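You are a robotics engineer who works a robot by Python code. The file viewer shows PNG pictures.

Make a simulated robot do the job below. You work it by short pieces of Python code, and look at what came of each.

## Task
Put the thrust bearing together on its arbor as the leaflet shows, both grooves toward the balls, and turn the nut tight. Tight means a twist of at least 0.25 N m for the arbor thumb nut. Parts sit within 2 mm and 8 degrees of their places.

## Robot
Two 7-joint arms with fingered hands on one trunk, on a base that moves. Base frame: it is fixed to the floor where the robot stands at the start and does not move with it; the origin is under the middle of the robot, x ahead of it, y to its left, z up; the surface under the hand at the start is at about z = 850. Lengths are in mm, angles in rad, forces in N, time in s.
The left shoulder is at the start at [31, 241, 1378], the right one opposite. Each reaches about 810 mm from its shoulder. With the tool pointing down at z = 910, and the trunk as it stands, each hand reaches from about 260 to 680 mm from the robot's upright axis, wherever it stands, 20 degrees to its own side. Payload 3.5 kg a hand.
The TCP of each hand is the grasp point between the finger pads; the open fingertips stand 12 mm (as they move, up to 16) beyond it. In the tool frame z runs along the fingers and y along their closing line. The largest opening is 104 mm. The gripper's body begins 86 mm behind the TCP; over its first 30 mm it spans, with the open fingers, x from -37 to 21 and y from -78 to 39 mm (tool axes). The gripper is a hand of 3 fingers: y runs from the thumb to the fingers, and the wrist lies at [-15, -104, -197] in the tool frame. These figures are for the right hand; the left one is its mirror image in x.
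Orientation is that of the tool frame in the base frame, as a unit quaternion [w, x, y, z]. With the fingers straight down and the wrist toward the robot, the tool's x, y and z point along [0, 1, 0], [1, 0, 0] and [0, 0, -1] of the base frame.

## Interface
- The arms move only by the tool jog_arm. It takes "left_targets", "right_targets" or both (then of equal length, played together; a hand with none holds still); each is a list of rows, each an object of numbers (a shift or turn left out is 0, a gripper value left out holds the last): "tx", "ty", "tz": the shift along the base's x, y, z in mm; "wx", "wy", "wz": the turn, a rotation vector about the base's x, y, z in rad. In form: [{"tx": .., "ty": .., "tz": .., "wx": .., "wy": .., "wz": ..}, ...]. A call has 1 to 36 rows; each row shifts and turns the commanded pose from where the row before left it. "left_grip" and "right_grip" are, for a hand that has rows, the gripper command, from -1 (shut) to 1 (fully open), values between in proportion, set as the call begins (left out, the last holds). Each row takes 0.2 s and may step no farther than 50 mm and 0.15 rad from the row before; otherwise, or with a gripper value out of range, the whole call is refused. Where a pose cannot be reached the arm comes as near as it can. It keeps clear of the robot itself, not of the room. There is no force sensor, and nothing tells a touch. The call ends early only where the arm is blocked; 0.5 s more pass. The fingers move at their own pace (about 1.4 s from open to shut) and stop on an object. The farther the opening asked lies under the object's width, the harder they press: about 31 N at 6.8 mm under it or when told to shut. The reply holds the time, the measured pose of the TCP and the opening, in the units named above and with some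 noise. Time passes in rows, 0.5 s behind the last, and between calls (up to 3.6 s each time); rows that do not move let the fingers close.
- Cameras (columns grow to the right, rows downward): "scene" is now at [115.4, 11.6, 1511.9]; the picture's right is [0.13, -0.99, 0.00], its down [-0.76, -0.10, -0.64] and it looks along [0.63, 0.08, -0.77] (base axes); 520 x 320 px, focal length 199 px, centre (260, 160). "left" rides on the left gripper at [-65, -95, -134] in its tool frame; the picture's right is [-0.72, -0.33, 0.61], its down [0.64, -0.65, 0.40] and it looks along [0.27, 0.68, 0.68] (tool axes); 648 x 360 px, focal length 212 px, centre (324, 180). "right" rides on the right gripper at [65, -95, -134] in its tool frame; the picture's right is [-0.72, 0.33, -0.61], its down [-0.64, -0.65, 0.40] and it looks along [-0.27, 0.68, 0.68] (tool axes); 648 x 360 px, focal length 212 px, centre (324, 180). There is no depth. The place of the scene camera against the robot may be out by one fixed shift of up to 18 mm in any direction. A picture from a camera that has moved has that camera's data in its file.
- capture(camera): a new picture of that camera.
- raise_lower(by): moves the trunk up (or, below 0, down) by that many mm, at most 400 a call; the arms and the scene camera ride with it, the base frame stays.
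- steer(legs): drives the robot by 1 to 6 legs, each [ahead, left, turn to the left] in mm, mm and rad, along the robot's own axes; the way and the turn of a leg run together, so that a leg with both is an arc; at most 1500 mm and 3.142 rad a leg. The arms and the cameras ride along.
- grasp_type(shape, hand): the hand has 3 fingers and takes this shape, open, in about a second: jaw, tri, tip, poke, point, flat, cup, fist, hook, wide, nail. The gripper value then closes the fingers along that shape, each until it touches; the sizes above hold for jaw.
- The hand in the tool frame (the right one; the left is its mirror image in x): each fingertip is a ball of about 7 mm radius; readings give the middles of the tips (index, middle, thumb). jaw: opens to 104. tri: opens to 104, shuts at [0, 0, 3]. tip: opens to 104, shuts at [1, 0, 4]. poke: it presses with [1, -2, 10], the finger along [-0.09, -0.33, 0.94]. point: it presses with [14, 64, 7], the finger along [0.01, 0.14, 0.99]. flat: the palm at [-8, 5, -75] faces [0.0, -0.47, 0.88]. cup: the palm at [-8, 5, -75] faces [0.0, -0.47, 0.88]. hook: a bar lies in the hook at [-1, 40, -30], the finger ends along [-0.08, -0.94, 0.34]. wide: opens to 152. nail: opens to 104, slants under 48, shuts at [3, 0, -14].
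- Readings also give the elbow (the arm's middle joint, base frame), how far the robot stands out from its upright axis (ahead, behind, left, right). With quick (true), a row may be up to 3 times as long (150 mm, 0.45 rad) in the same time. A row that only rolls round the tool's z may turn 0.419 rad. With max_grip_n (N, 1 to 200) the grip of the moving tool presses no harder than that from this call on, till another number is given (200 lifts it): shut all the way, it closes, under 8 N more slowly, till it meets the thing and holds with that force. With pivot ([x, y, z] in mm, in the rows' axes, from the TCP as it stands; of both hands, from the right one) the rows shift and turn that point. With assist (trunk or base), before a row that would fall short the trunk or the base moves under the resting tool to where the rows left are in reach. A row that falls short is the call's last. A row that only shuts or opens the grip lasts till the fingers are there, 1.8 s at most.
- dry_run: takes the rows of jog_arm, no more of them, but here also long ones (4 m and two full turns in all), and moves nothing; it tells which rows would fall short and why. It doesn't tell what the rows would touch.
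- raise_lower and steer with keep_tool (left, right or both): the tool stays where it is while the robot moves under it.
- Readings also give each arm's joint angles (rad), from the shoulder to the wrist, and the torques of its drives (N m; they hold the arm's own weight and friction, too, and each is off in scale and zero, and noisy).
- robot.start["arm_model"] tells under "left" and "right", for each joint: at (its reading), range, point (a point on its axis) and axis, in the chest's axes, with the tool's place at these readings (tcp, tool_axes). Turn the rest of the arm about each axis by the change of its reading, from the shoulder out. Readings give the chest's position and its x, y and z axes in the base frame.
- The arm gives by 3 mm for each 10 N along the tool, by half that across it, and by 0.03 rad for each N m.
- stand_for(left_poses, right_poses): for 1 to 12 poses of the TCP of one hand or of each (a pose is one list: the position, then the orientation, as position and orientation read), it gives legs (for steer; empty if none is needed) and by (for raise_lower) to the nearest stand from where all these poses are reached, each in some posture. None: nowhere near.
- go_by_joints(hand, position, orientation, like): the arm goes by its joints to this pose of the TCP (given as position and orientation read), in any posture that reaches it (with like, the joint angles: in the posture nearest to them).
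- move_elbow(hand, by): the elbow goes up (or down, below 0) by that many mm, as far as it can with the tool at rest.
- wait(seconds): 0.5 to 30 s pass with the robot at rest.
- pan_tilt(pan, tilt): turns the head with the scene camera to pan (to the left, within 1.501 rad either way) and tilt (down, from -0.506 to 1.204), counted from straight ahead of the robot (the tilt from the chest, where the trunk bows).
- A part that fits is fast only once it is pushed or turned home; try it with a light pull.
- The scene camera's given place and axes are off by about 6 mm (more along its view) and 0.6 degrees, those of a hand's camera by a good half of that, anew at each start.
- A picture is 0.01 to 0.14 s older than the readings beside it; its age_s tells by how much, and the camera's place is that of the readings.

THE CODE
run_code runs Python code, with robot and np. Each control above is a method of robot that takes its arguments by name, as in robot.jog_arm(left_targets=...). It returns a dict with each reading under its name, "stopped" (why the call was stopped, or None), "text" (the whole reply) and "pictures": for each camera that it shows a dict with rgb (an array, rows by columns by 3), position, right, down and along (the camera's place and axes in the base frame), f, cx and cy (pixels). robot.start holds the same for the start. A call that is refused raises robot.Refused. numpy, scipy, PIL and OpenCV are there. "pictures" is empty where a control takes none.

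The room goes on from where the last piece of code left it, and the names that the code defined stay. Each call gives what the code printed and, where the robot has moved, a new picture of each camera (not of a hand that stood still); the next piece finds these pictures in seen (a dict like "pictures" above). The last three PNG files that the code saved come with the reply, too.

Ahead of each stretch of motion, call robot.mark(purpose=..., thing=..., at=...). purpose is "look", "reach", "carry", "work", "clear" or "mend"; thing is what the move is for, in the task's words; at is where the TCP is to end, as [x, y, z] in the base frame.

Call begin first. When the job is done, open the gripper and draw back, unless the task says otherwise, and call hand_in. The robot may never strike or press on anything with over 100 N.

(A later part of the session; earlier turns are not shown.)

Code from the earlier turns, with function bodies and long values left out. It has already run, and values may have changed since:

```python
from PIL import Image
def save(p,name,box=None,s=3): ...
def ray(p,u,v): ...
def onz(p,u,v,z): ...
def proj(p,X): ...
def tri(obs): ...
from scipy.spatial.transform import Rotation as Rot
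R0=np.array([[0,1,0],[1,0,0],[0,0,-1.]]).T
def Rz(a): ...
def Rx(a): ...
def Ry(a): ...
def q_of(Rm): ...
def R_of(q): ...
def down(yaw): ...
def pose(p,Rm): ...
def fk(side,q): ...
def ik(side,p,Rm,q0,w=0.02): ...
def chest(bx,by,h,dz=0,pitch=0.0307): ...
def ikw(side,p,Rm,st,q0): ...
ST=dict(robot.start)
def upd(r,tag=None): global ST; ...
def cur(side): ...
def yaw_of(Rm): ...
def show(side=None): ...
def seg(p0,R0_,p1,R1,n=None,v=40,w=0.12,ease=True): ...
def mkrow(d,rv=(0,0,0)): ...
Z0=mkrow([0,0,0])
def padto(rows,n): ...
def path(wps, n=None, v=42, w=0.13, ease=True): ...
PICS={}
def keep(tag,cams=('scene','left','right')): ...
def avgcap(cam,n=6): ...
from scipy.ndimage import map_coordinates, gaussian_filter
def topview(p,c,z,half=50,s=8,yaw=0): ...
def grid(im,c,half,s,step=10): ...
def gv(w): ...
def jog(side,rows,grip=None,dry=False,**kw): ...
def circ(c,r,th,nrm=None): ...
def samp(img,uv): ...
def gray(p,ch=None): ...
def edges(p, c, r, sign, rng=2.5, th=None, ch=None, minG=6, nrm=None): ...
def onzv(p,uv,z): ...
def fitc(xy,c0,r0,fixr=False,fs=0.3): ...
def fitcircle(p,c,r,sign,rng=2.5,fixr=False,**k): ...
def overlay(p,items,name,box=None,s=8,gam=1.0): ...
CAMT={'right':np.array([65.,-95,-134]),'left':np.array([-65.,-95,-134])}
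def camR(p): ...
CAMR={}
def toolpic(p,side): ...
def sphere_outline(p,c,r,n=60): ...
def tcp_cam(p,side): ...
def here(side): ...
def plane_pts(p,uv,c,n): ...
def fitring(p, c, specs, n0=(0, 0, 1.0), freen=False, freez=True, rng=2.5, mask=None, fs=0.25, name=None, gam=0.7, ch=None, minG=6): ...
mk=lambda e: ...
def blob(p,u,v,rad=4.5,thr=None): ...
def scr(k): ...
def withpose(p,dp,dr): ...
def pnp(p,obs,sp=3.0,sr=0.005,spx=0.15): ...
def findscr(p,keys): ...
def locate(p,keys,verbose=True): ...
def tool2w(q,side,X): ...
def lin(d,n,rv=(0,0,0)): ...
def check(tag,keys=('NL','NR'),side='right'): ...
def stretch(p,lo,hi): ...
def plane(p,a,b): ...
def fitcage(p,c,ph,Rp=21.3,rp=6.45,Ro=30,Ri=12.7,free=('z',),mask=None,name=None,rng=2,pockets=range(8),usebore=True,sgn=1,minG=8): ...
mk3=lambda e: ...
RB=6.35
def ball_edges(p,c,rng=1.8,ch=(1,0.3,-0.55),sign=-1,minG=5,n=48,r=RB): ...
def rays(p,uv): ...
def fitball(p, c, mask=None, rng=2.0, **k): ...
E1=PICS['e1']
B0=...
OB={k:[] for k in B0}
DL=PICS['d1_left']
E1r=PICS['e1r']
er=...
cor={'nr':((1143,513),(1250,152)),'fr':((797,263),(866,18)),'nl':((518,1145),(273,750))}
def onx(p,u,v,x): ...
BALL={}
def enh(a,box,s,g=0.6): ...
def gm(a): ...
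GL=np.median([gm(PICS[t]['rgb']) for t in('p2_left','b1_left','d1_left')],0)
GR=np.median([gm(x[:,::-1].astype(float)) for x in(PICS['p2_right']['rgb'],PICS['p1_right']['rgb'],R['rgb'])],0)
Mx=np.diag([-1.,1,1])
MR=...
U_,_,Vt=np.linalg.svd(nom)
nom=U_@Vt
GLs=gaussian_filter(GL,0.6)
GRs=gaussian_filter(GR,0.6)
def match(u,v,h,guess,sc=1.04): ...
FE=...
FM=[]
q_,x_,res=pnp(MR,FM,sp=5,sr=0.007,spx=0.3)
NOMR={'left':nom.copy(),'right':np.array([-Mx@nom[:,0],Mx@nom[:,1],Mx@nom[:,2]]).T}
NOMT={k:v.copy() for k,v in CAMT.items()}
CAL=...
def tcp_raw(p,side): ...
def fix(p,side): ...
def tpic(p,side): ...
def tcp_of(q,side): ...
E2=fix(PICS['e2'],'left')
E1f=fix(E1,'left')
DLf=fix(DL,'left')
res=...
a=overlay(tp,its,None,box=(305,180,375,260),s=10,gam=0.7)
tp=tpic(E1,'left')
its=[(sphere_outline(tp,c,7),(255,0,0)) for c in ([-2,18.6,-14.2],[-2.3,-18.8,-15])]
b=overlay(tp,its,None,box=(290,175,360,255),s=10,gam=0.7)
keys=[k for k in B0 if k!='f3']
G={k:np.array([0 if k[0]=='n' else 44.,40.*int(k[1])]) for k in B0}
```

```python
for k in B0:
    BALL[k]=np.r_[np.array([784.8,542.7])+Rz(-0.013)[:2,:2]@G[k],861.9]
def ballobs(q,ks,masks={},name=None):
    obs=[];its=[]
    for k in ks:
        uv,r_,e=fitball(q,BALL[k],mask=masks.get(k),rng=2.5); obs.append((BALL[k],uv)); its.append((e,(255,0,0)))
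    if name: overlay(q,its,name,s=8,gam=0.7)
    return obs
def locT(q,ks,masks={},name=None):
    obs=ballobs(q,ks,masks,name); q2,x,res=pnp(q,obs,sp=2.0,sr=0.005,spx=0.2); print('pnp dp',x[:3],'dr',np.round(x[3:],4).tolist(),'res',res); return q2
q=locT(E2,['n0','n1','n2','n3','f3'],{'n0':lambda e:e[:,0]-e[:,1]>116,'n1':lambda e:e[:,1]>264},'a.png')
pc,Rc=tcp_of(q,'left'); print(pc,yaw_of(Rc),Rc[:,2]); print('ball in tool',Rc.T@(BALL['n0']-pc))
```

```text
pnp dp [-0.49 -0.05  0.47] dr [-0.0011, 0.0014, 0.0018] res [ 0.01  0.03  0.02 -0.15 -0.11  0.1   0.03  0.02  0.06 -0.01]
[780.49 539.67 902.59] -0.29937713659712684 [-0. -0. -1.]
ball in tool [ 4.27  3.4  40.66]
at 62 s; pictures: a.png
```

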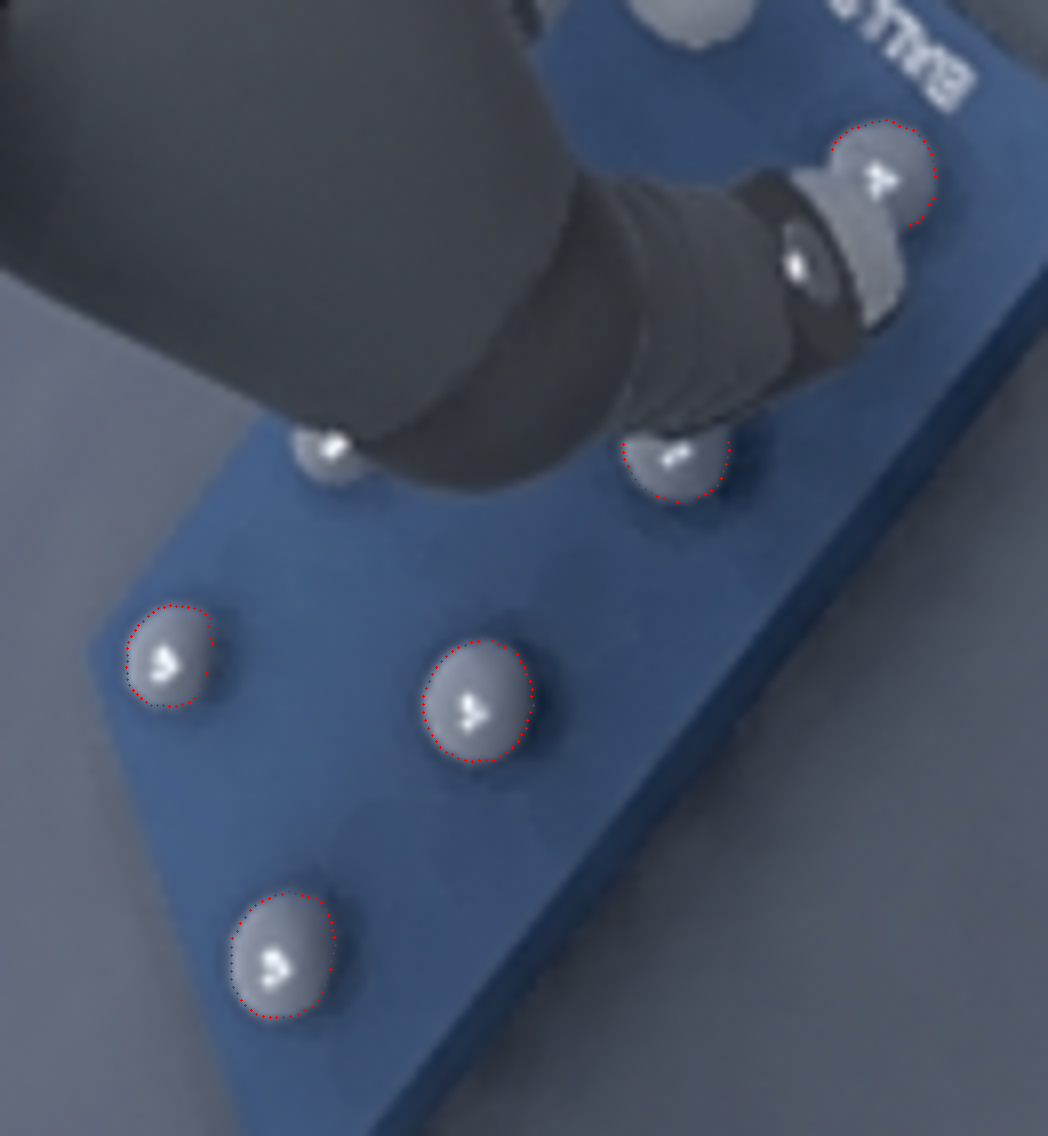

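```python
PB=np.array([-0.9,-0.5,6.0])
tg=BALL['n0']-Rc@PB; d=tg-pc; print(d)
rows=path([(np.zeros(3),R0),(d*[1,1,0.55],R0),(d,R0)],n=5)
print(ST['left_joint torques'])
r=jog('left',rows); show('left'); print(ST['left_fingertips'],ST['left_joint torques'])
PICS['e3']=avgcap('left',4); q=fix(PICS['e3'],'left')
q=locT(q,['n0','n2','n3'],{'n0':lambda e:e[:,1]<226},None)
pc,Rc=tcp_of(q,'left'); print(pc,'ball in tool',Rc.T@(BALL['n0']-pc))
overlay(q,[(sphere_outline(q,BALL[k],RB),(255,0,0)) for k in('n0','n1','n2')],'a.png',box=(260,170,380,310),s=8,gam=0.7);
```

```text
[  5.08   3.75 -34.69]
[11.18, -1.07, 2.47, 5.11, -0.23, 0.75, 0.01]
left [788.3 541.3 871.3] yaw -0.301 z [0.004, -0.005, -1.0] w 24.1 q [0.557, 0.169, -0.649, 1.086, 0.229, -0.829, 0.353] el [454.7, 722.4, 1127.5]
t 63.5 base [228.8, 466.5, -0.098] chest [240.2, 465.8, 1377.6]
[[0.0, 15.9, 2.7], [9.0, -4.0, -47.2], [0.0, -18.6, 2.4]] [8.31, -0.82, 1.22, 3.16, -0.01, 0.16, -0.01]
pnp dp [ 0.27  0.53 -0.33] dr [-0.002, 0.0, 0.0009] res [-0.   -0.02 -0.08  0.04  0.07 -0.02]
[787.15 542.39 871.46] ball in tool [-0.38 -2.34  9.56]
at 64 s; pictures: scene, left, a.png
```

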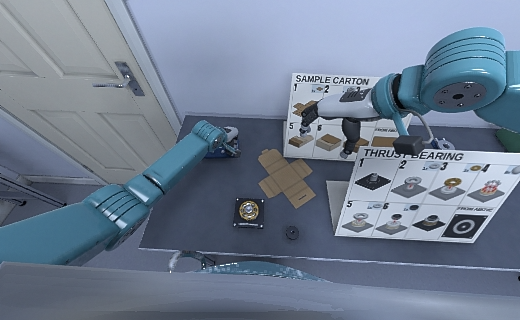

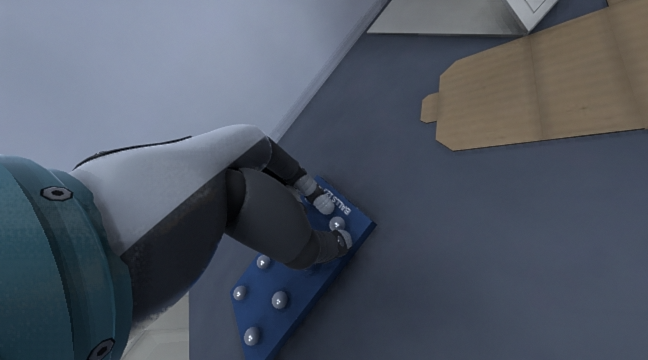

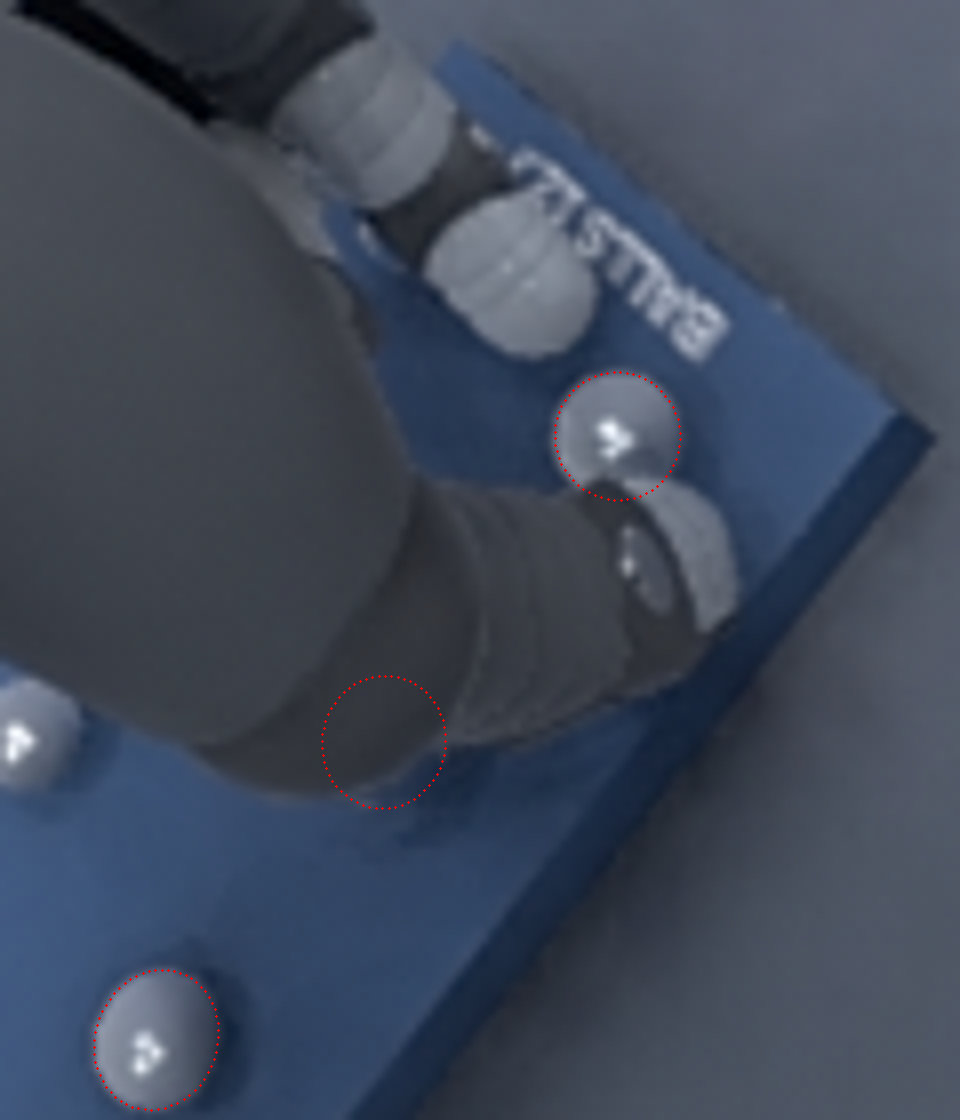

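```python
RV=avgcap('right',8)
pts=[pc+Rc@np.array(c) for c in ([0,15.9,2.7],[0,-18.6,2.4])]
a=overlay(RV,[(sphere_outline(RV,c,7,24),(255,0,0)) for c in pts]+[(sphere_outline(RV,BALL[k],RB,24),(0,255,0)) for k in('n0','f0','n1','n3')],'a.png',box=(270,125,320,180),s=20,gam=0.7)
overlay(stretch(PICS['e3'],20,170),[(np.zeros((1,2)),(0,0,0))],'b.png',box=(295,170,365,260),s=14)
tp=tpic(PICS['e3'],'left'); print('DIP',onx(tp,320,186.9,-9),'IP',onx(tp,340.8,241.3,-10))
print('f0 in tool',Rc.T@(BALL['f0']-pc))
for k,(a,b) in cor.items():
    if k!='nl':
        c3={'nr':(897,410),'fr':(458,38)}[k]
        print(k,[onz(q,260+c3[0]/8,170+c3[1]/8,z) for z in(854,858)],[onz(E1f,260+a[0]/6,130+a[1]/6,z) for z in (854,858)])
```

```text
DIP [-9.   24.36 -9.08] IP [-10.   -31.64 -18.26]
f0 in tool [12.01 39.87  9.58]
nr [array([766.05, 523.14, 854.  ]), array([763.71, 522.81, 858.  ])] [array([764.88, 522.67, 854.  ]), array([763.58, 523.11, 858.  ])]
fr [array([850.6, 522.3, 854. ]), array([845.95, 522.  , 858.  ])] [array([849.51, 521.47, 854.  ]), array([846.79, 521.94, 858.  ])]
at 64 s; pictures: a.png, b.png
```

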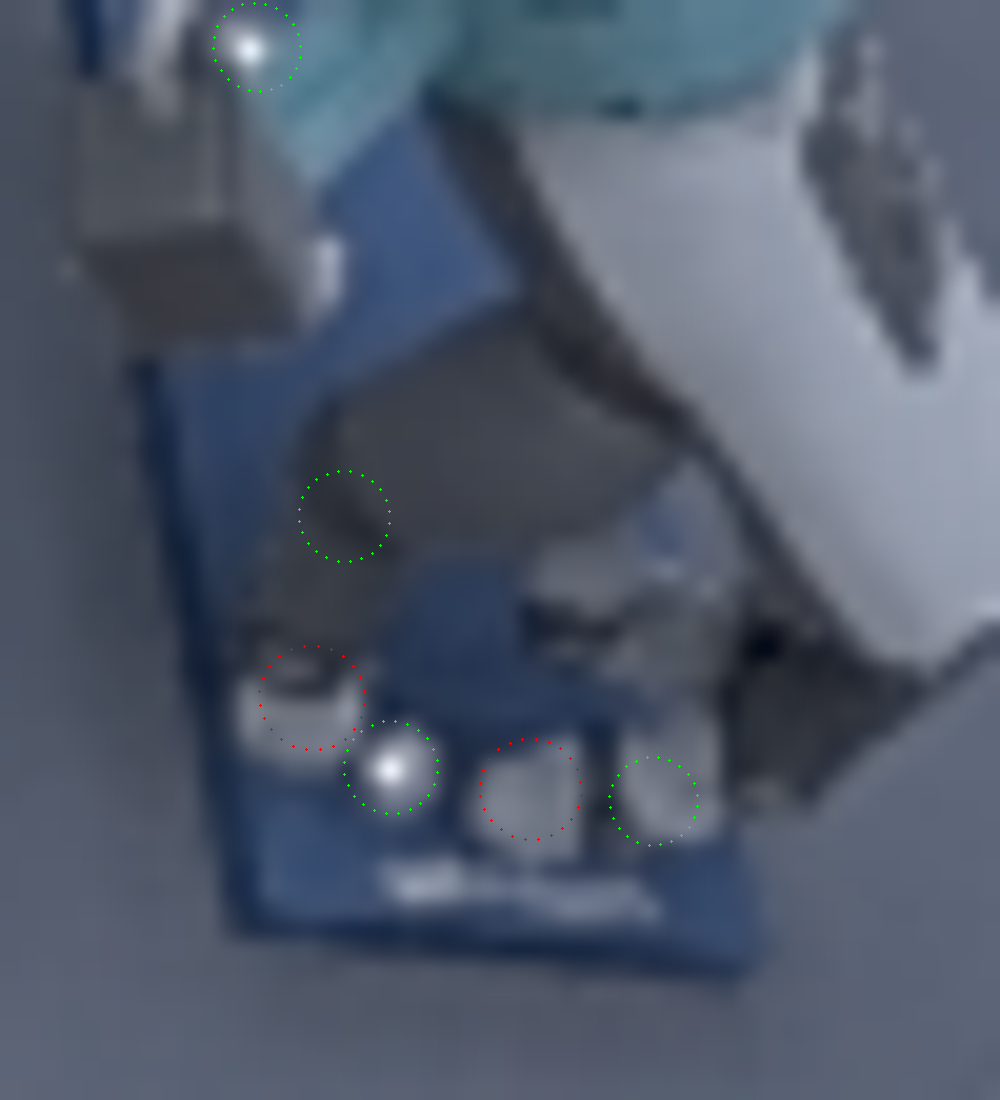

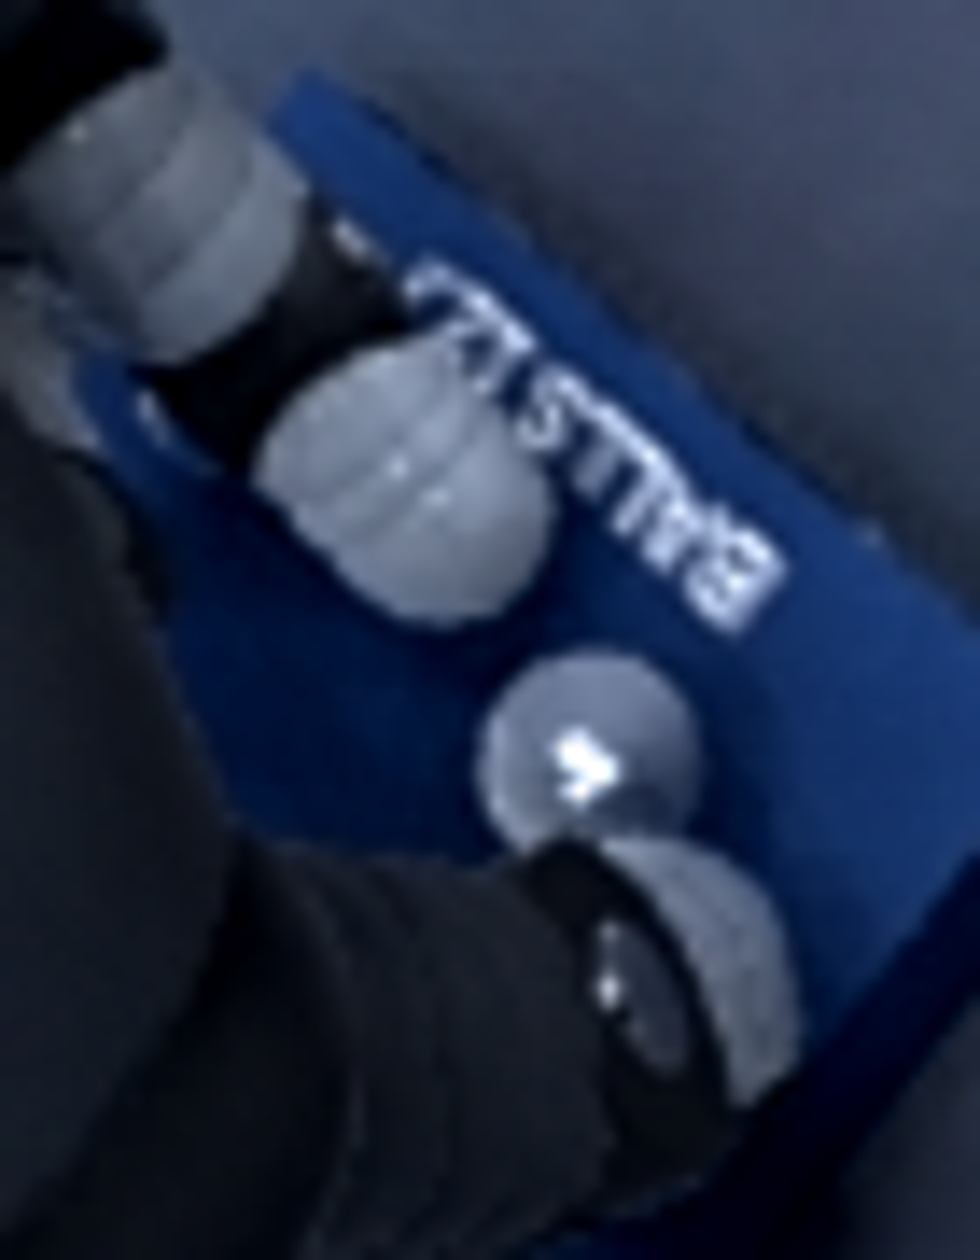

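```python
d=Rc@np.array([0.5,-1.2,-1.5])
r=jog('left',[mkrow(d)]); 
r=jog('left',[Z0],grip=-1,max_grip_n=5); show('left'); print(ST['left_fingertips'],ST['left_joint torques'])
PICS['e4']=avgcap('left',4); q=fix(PICS['e4'],'left')
q=locT(q,['n2','n3','f3'],{},None)
pc,Rc=tcp_of(q,'left'); print(pc,'ball in tool',Rc.T@(BALL['n0']-pc))
overlay(q,[(sphere_outline(q,BALL[k],RB),(255,0,0)) for k in('n0',)],'a.png',box=(300,185,365,255),s=14,gam=0.7);
```

```text
left [786.5 542.  872.1] yaw -0.304 z [-0.004, -0.005, -1.0] w 0.8 q [0.553, 0.176, -0.648, 1.101, 0.234, -0.841, 0.351] el [452.2, 727.2, 1126.8]
t 65.0 base [228.8, 466.5, -0.098] chest [240.2, 465.8, 1377.6]
[[-2.2, 10.4, 5.3], [9.1, -4.2, -47.1], [0.1, -11.8, 3.9]] [8.5, 0.38, 1.29, 3.27, -0.24, 0.3, 0.03]
pnp dp [0.73 1.58 1.13] dr [0.0013, 0.0004, 0.0005] res [-0.05 -0.03 -0.03  0.03  0.08  0.01]
[785.16 543.64 872.92] ball in tool [-0.96 -0.02 11.02]
at 65 s; pictures: scene, left, a.png
```

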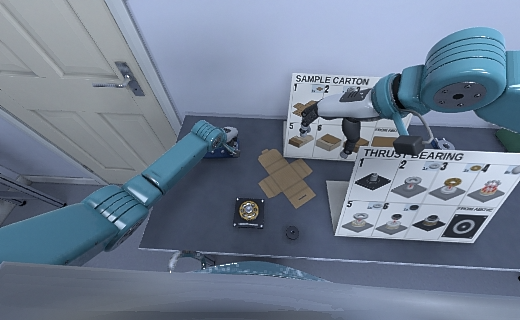

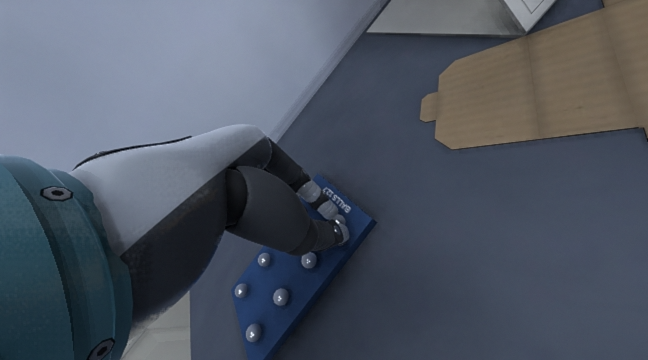

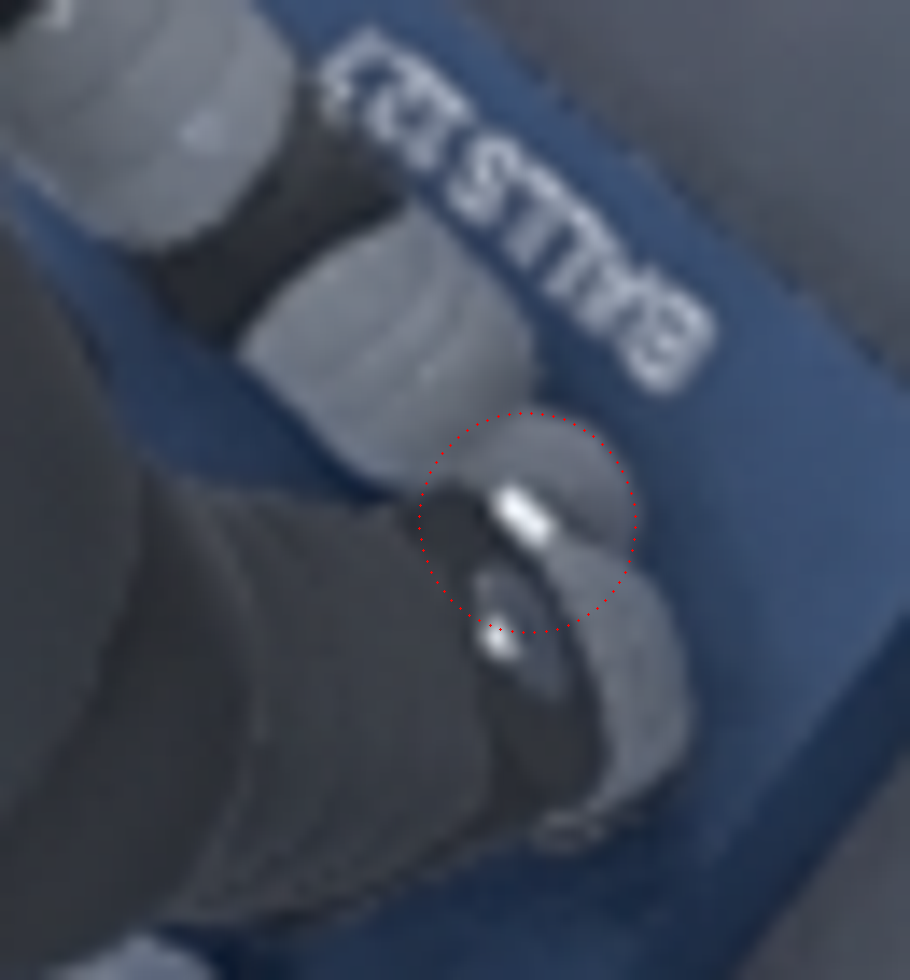

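```python
robot.mark(purpose="carry",thing="ball 1 to the cage",at=[545,500,892])
r=jog('left',lin([0,0,10],2)); show('left'); print(ST['left_fingertips'],ST['left_joint torques'])
PICS['e5']=avgcap('left',4); q=fix(PICS['e5'],'left')
q=locT(q,['n2','n3','f3'],{},None)
pc,Rc=tcp_of(q,'left'); print(pc,'dimple in tool',Rc.T@(BALL['n0']-pc))
ims=[overlay(tpic(PICS[t],'left'),[(np.zeros((1,2)),(0,0,0))],None,box=(305,185,360,255),s=9,gam=0.7) for t in('e2','e3','e4','e5')]
Image.fromarray(np.hstack(ims)).save('a.png')
```

```text
left [785.3 543.4 879.3] yaw -0.301 z [-0.004, -0.001, -1.0] w 3.8 q [0.548, 0.185, -0.644, 1.138, 0.232, -0.871, 0.356] el [452.4, 725.0, 1126.1]
t 66.0 base [228.8, 466.5, -0.098] chest [239.8, 467.4, 1377.7]
[[-1.4, 7.2, 3.1], [8.2, -3.5, -54.2], [-0.5, -5.9, 1.7]] [11.4, -0.84, 2.25, 5.05, -0.07, 0.61, 0.04]
pnp dp [0.07 1.33 0.71] dr [0.0004, -0.0003, 0.0012] res [-0.07 -0.01  0.05  0.03  0.01 -0.02]
[784.83 544.33 879.53] dimple in tool [-1.54  0.52 17.63]
at 66 s; pictures: scene, left, a.png
```

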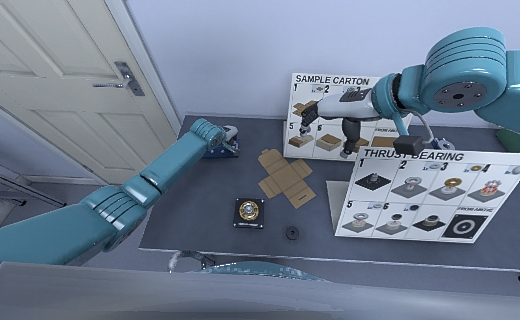

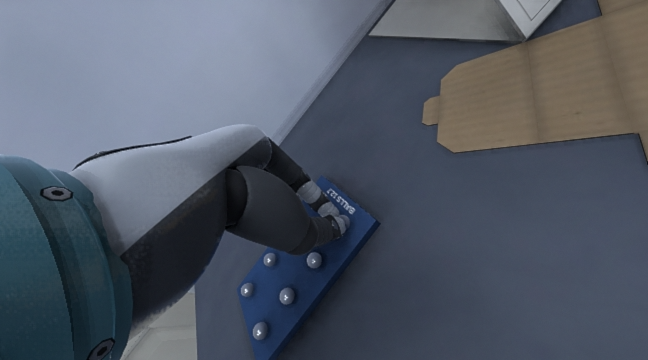

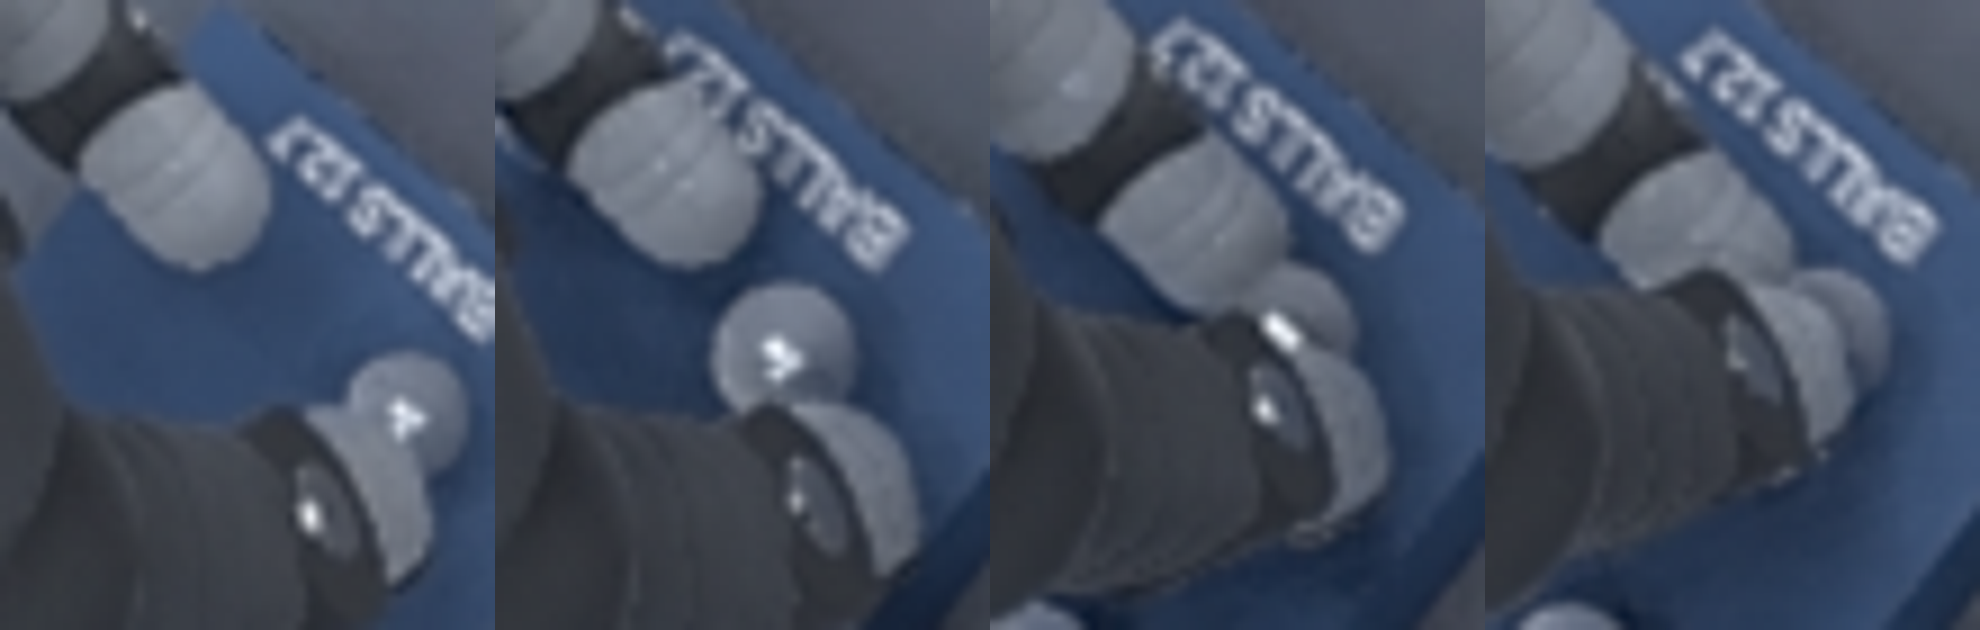

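```python
robot.mark(purpose="mend",thing="ball 1, new pinch with the nails",at=[786,544,850])
uv,r_,e=fitball(q,BALL['n0'],mask=lambda e:e[:,0]>344); print('ball now',onz(q,*uv,861.9),BALL['n0'])
YT=-0.5
PN=np.array([-2.5,0,-9.5])
pc,Rc=here('left') if False else tcp_of(q,'left')
rows=path([(pc,Rc),(pc+[0,0,12],Rc),(pc+[1,1,24],down(YT))],n=3)
r=jog('left',rows)
r=upd(robot.grasp_type(shape='nail',hand='left'))
pl,Rl=cur('left')
tg=BALL['n0']-down(YT)@PN+[0,0,20]
rows=[Z0]*3+path([(pl,Rl),(tg,down(YT))],n=4)
r=jog('left',rows,grip=gv(23),max_grip_n=5); show('left'); print(ST['left_fingertips'],ST['left_joint torques'])
PICS['e6']=avgcap('left',4); q=fix(PICS['e6'],'left')
overlay(q,[(sphere_outline(q,BALL[k],RB),(255,0,0)) for k in BALL],'a.png',box=(230,160,400,360),s=6,gam=0.7);
```

```text
ball now [785.45 542.28 861.9 ] [784.8 542.7 861.9]
left [785.4 545.2 871.7] yaw -0.503 z [-0.003, 0.001, -1.0] w 22.6 q [0.588, 0.227, -0.689, 1.068, 0.471, -0.78, 0.065] el [461.4, 737.2, 1133.1]
t 71.5 base [228.8, 466.5, -0.098] chest [239.7, 467.4, 1377.7]
[[-2.1, 18.8, -12.8], [9.7, -2.5, -46.7], [-1.3, -18.6, -15.9]] [11.34, -0.5, 2.47, 5.17, -0.12, 0.76, 0.12]
at 72 s; pictures: scene, left, a.png
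```

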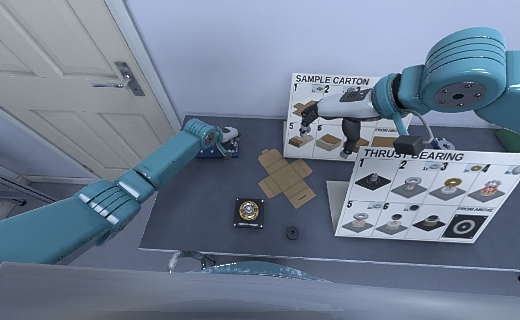

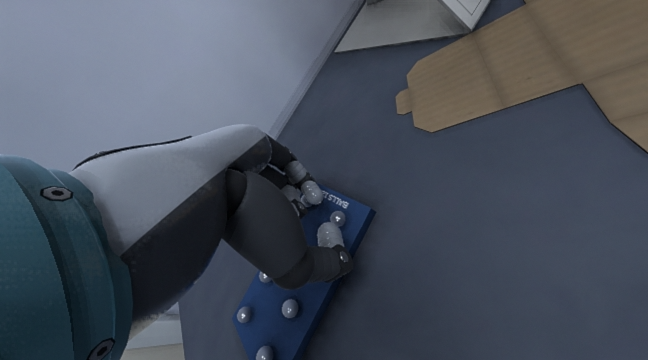

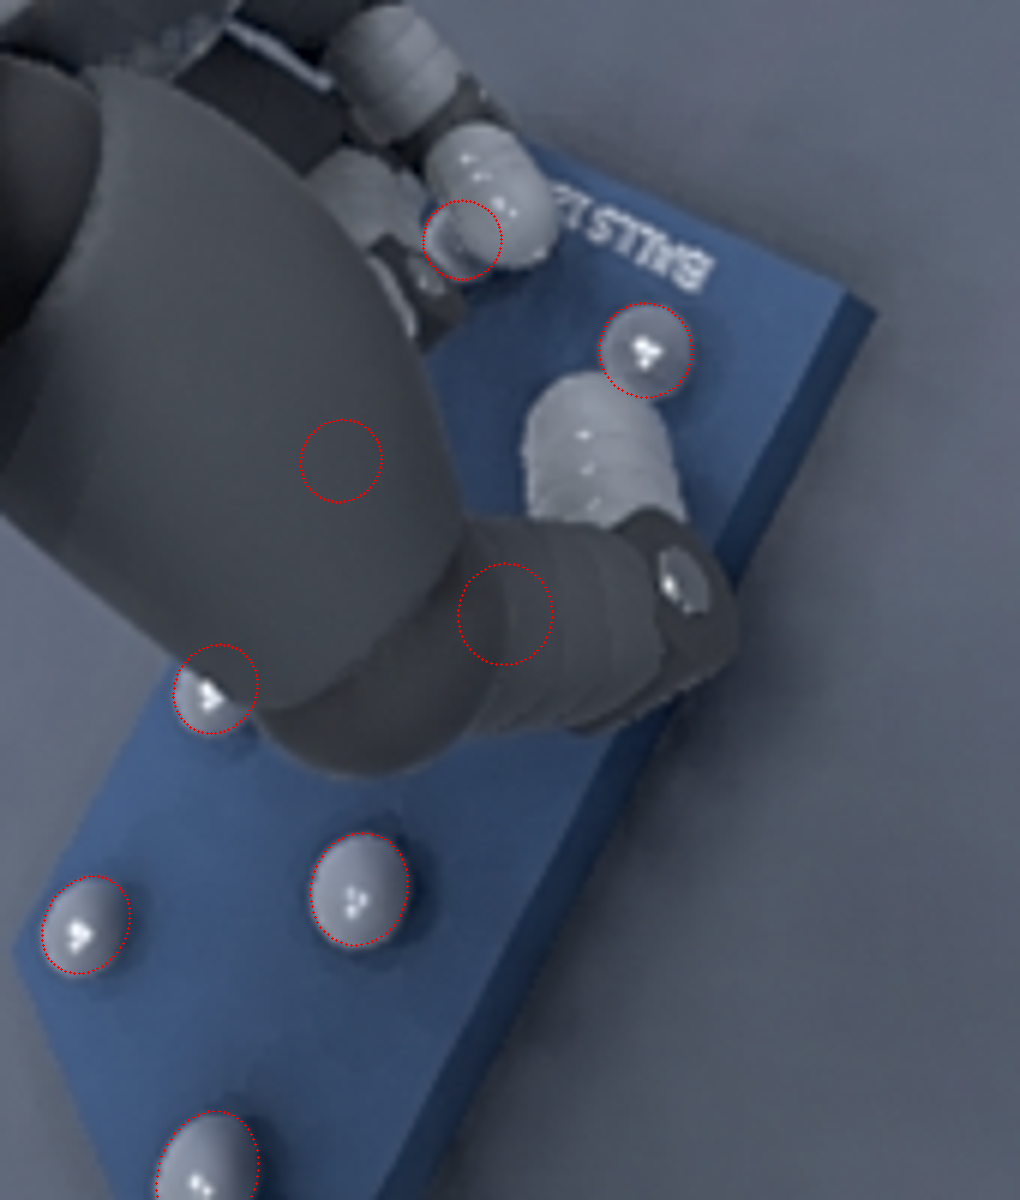

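```python
q=locT(q,['n0','n2','f3'],{'n0':lambda e:e[:,1]<222},None)
pc,Rc=tcp_of(q,'left'); print(pc,'ball in tool',Rc.T@(BALL['n0']-pc))
PN=np.array([-2.3,0,-10.0])
d=BALL['n0']-Rc@PN-pc; print(d)
r=jog('left',path([(np.zeros(3),R0),(d*[1,1,0.5],R0),(d,R0)],n=4)); show('left'); print(ST['left_fingertips'],ST['left_joint torques'])
PICS['e7']=avgcap('left',4); q=fix(PICS['e7'],'left')
q=locT(q,['n0','n2','f3'],{'n0':lambda e:e[:,1]<220},None)
pc,Rc=tcp_of(q,'left'); print(pc,'ball in tool',Rc.T@(BALL['n0']-pc))
overlay(q,[(sphere_outline(q,BALL[k],RB),(255,0,0)) for k in('n0','f0')],'a.png',box=(285,165,365,275),s=10,gam=0.7);
```

```text
pnp dp [0.71 0.5  0.11] dr [-0.002, 0.0021, -0.002] res [ 0.02 -0.03 -0.11  0.06  0.11 -0.03]
[784.73 546.34 871.56] ball in tool [-3.16  1.85  9.65]
[  1.15  -1.61 -19.66]
left [786.7 542.6 853. ] yaw -0.503 z [0.0, 0.0, -1.0] w 23.0 q [0.602, 0.194, -0.696, 0.96, 0.487, -0.705, 0.028] el [465.2, 728.5, 1136.8]
t 73.0 base [228.8, 466.5, -0.098] chest [239.6, 467.4, 1377.8]
[[-3.2, 18.9, -14.8], [9.7, -2.5, -46.7], [-1.3, -18.6, -15.9]] [11.37, 0.78, 2.04, 3.72, -0.07, 0.44, -0.03]
pnp dp [-0.91  0.47  0.58] dr [-0.0015, 0.003, 0.0008] res [ 0.02 -0.04 -0.1   0.03  0.09  0.01]
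[785.98 544.64 853.24] ball in tool [-2.27 -0.11 -8.66]
at 73 s; pictures: scene, left, a.png
```

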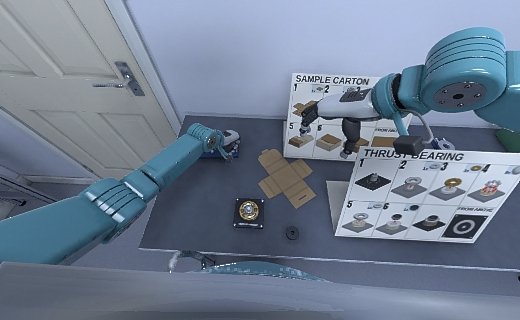

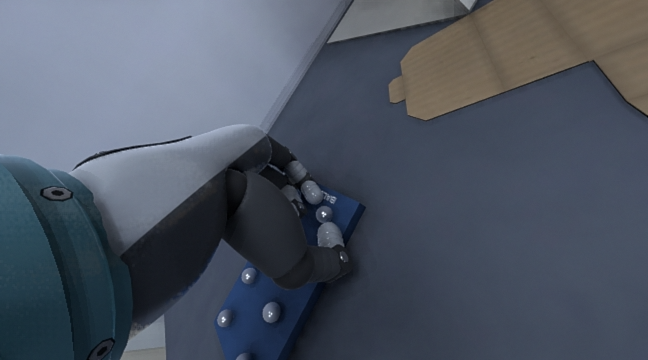

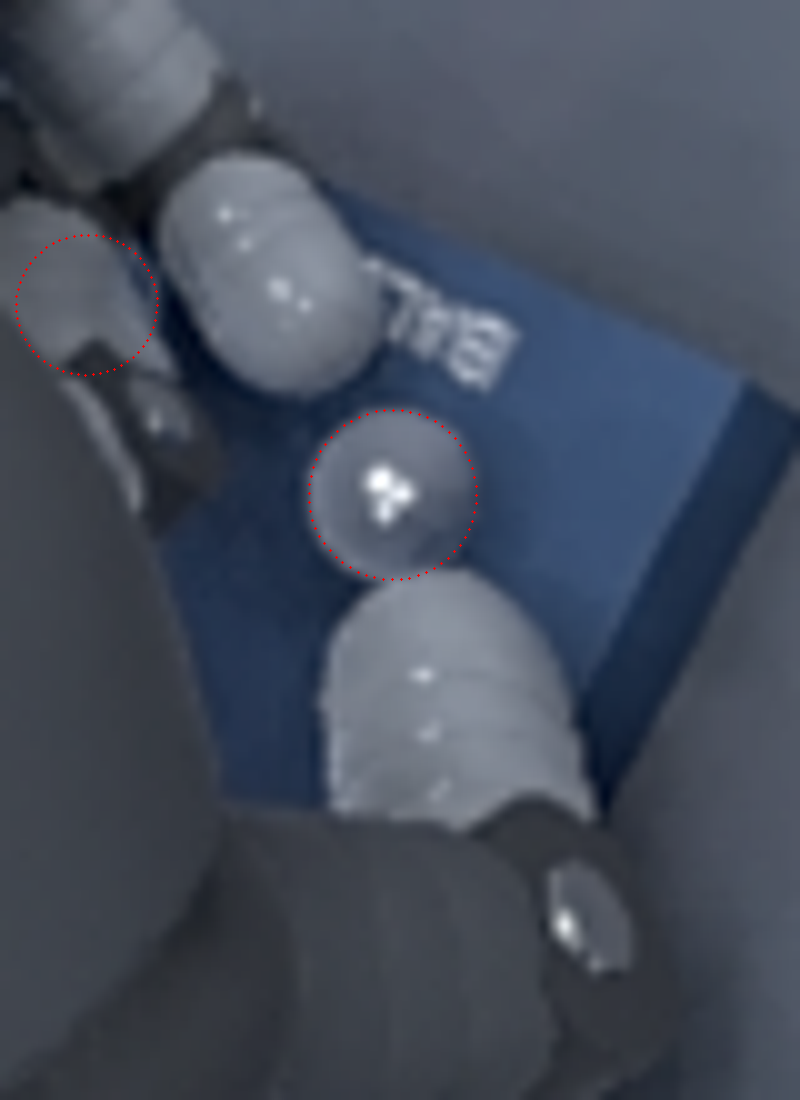

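```python
r=jog('left',[mkrow([0,0,-1.0])],grip=-1,max_grip_n=5)
r=jog('left',[Z0],grip=-1); show('left'); print(ST['left_fingertips'],ST['left_joint torques'])
PICS['e8']=avgcap('left',4); q=fix(PICS['e8'],'left')
q=locT(q,['n2','f3','f2'],{'f2':lambda e:e[:,1]>274},None)
pc,Rc=tcp_of(q,'left'); print(pc,'dimple in tool',Rc.T@(BALL['n0']-pc))
overlay(q,[(sphere_outline(q,BALL[k],RB),(255,0,0)) for k in('n0',)],'a.png',box=(295,175,355,255),s=14,gam=0.7);
```

```text
left [786.6 543.3 853.2] yaw -0.500 z [0.003, -0.001, -1.0] w 8.9 q [0.604, 0.194, -0.696, 0.951, 0.49, -0.698, 0.023] el [467.3, 727.1, 1134.9]
t 74.5 base [228.8, 466.5, -0.098] chest [239.4, 467.4, 1377.8]
[[-3.0, 9.1, -15.1], [8.2, -3.0, -50.5], [-1.6, -13.4, -15.8]] [9.19, -0.14, 1.35, 3.14, -0.03, -0.06, -0.02]
pnp dp [-0.17  0.72  2.22] dr [-0.0038, 0.0067, -0.0019] res [-0.29  0.12  0.22  0.24  0.11 -0.39]
[786.19 545.01 853.18] dimple in tool [-2.73 -0.13 -8.71]
at 74 s; pictures: scene, left, a.png
```

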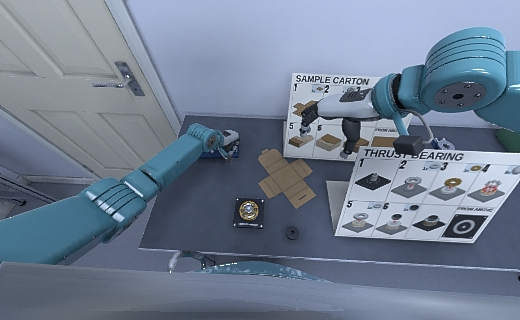

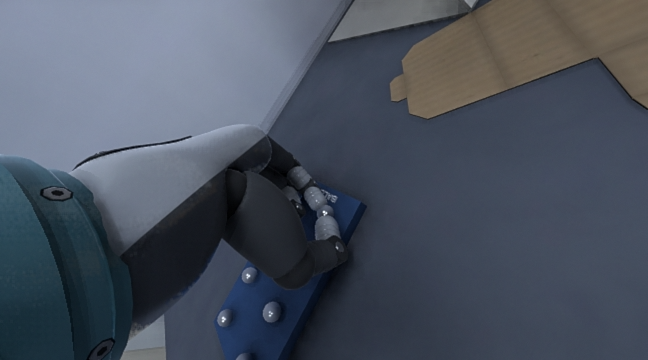

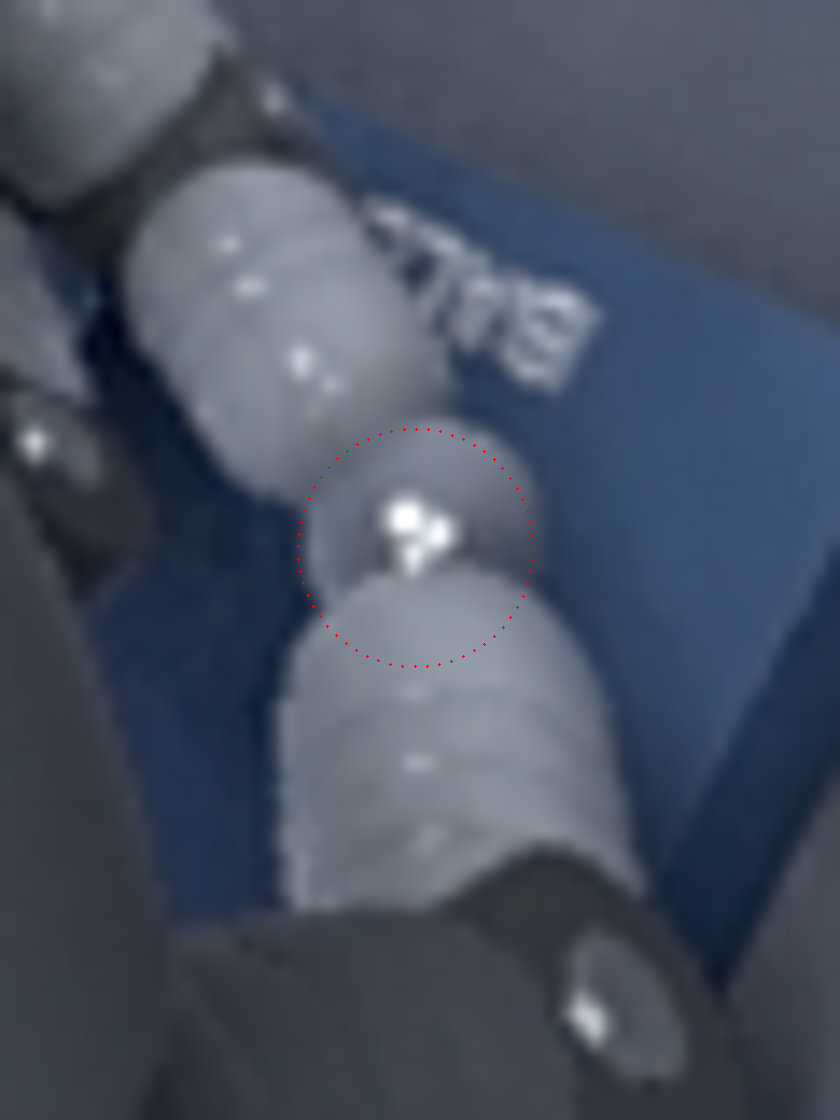

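```python
robot.mark(purpose="carry",thing="ball 1 to the cage",at=[545,500,880])
r=jog('left',[mkrow([0,0,z]) for z in(1.5,2,3,6)]); show('left'); print(ST['left_fingertips'],ST['left_joint torques'])
PICS['e9']=avgcap('left',4); q=fix(PICS['e9'],'left')
q=locT(q,['n2','f3'],{},None)
pc,Rc=tcp_of(q,'left'); print(pc,'dimple in tool',Rc.T@(BALL['n0']-pc))
overlay(q,[(sphere_outline(q,BALL[k],RB),(255,0,0)) for k in('n0',)],'a.png',box=(295,175,355,255),s=14,gam=0.7);
```

```text
left [788.9 543.2 863.5] yaw -0.503 z [-0.002, -0.001, -1.0] w 7.9 q [0.599, 0.208, -0.691, 1.009, 0.478, -0.744, 0.044] el [462.7, 732.0, 1136.6]
t 76.4 base [228.8, 466.5, -0.098] chest [239.7, 467.4, 1377.7]
[[-2.6, 10.4, -14.1], [9.1, -3.2, -54.0], [-1.8, -13.6, -15.2]] [12.14, -0.75, 2.52, 4.73, -0.06, 0.68, 0.03]
pnp dp [-0.08  0.66 -0.53] dr [-0.0005, 0.0013, 0.0006] res [-0.03  0.    0.03  0.01]
[787.37 545.31 862.83] dimple in tool [-3.52 -1.    0.93]
at 76 s; pictures: scene, left, a.png
```

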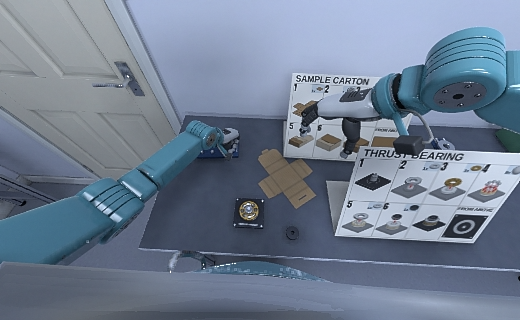

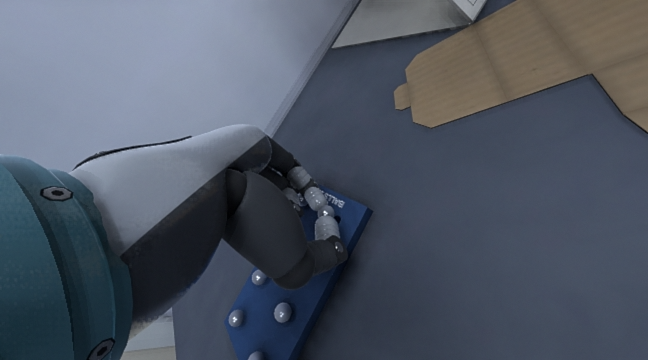

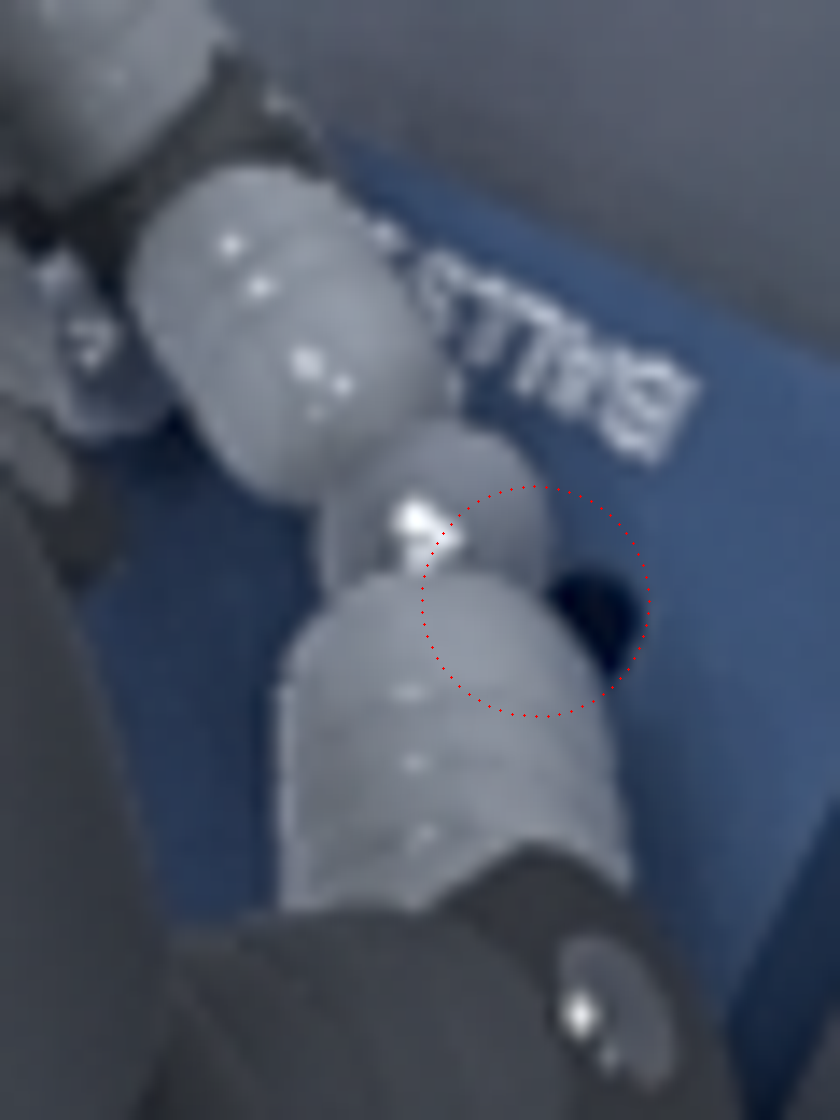

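```python
def ballT(p,guess=(-3.2,0,-8.3),name=None):
    tp=tpic(p,'left')
    c=np.array(guess,float)
    uv0=proj(tp,c)
    uv,r_,e=fitball(tp,c,mask=lambda e:(e[:,1]<uv0[1]+3.5)&~((e[:,0]<uv0[0]+2.5)&(e[:,1]<uv0[1]-2.0)),rng=2.0,ch=(0.34,0.33,0.33),minG=8)
    if name: overlay(tp,[(e,(255,0,0))],name,box=(295,175,355,255),s=14,gam=0.7)
    return uv,r_
print(ballT(PICS['e8']),ballT(PICS['e9']))
r=upd(robot.wait(seconds=2.0)); print(ST['t'],ST['left_grip_width'],ST['left_fingertips'])
PICS['e10']=avgcap('left',4); print(ballT(PICS['e10']))
ims=[overlay(tpic(PICS[t],'left'),[(np.zeros((1,2)),(0,0,0))],None,box=(302,190,347,235),s=14,gam=0.7) for t in('e8','e9','e10')]
Image.fromarray(np.hstack(ims)).save('a.png')
```

```text
(array([325.24, 213.35]), np.float64(6.457755058891989)) (array([326.01, 213.48]), np.float64(6.402970745992793))
78.4 7.9 [[-2.6, 10.4, -14.1], [9.1, -3.2, -54.0], [-1.8, -13.6, -15.2]]
(array([326.09, 213.68]), np.float64(6.436406249478405))
at 78 s; pictures: scene, a.png
```

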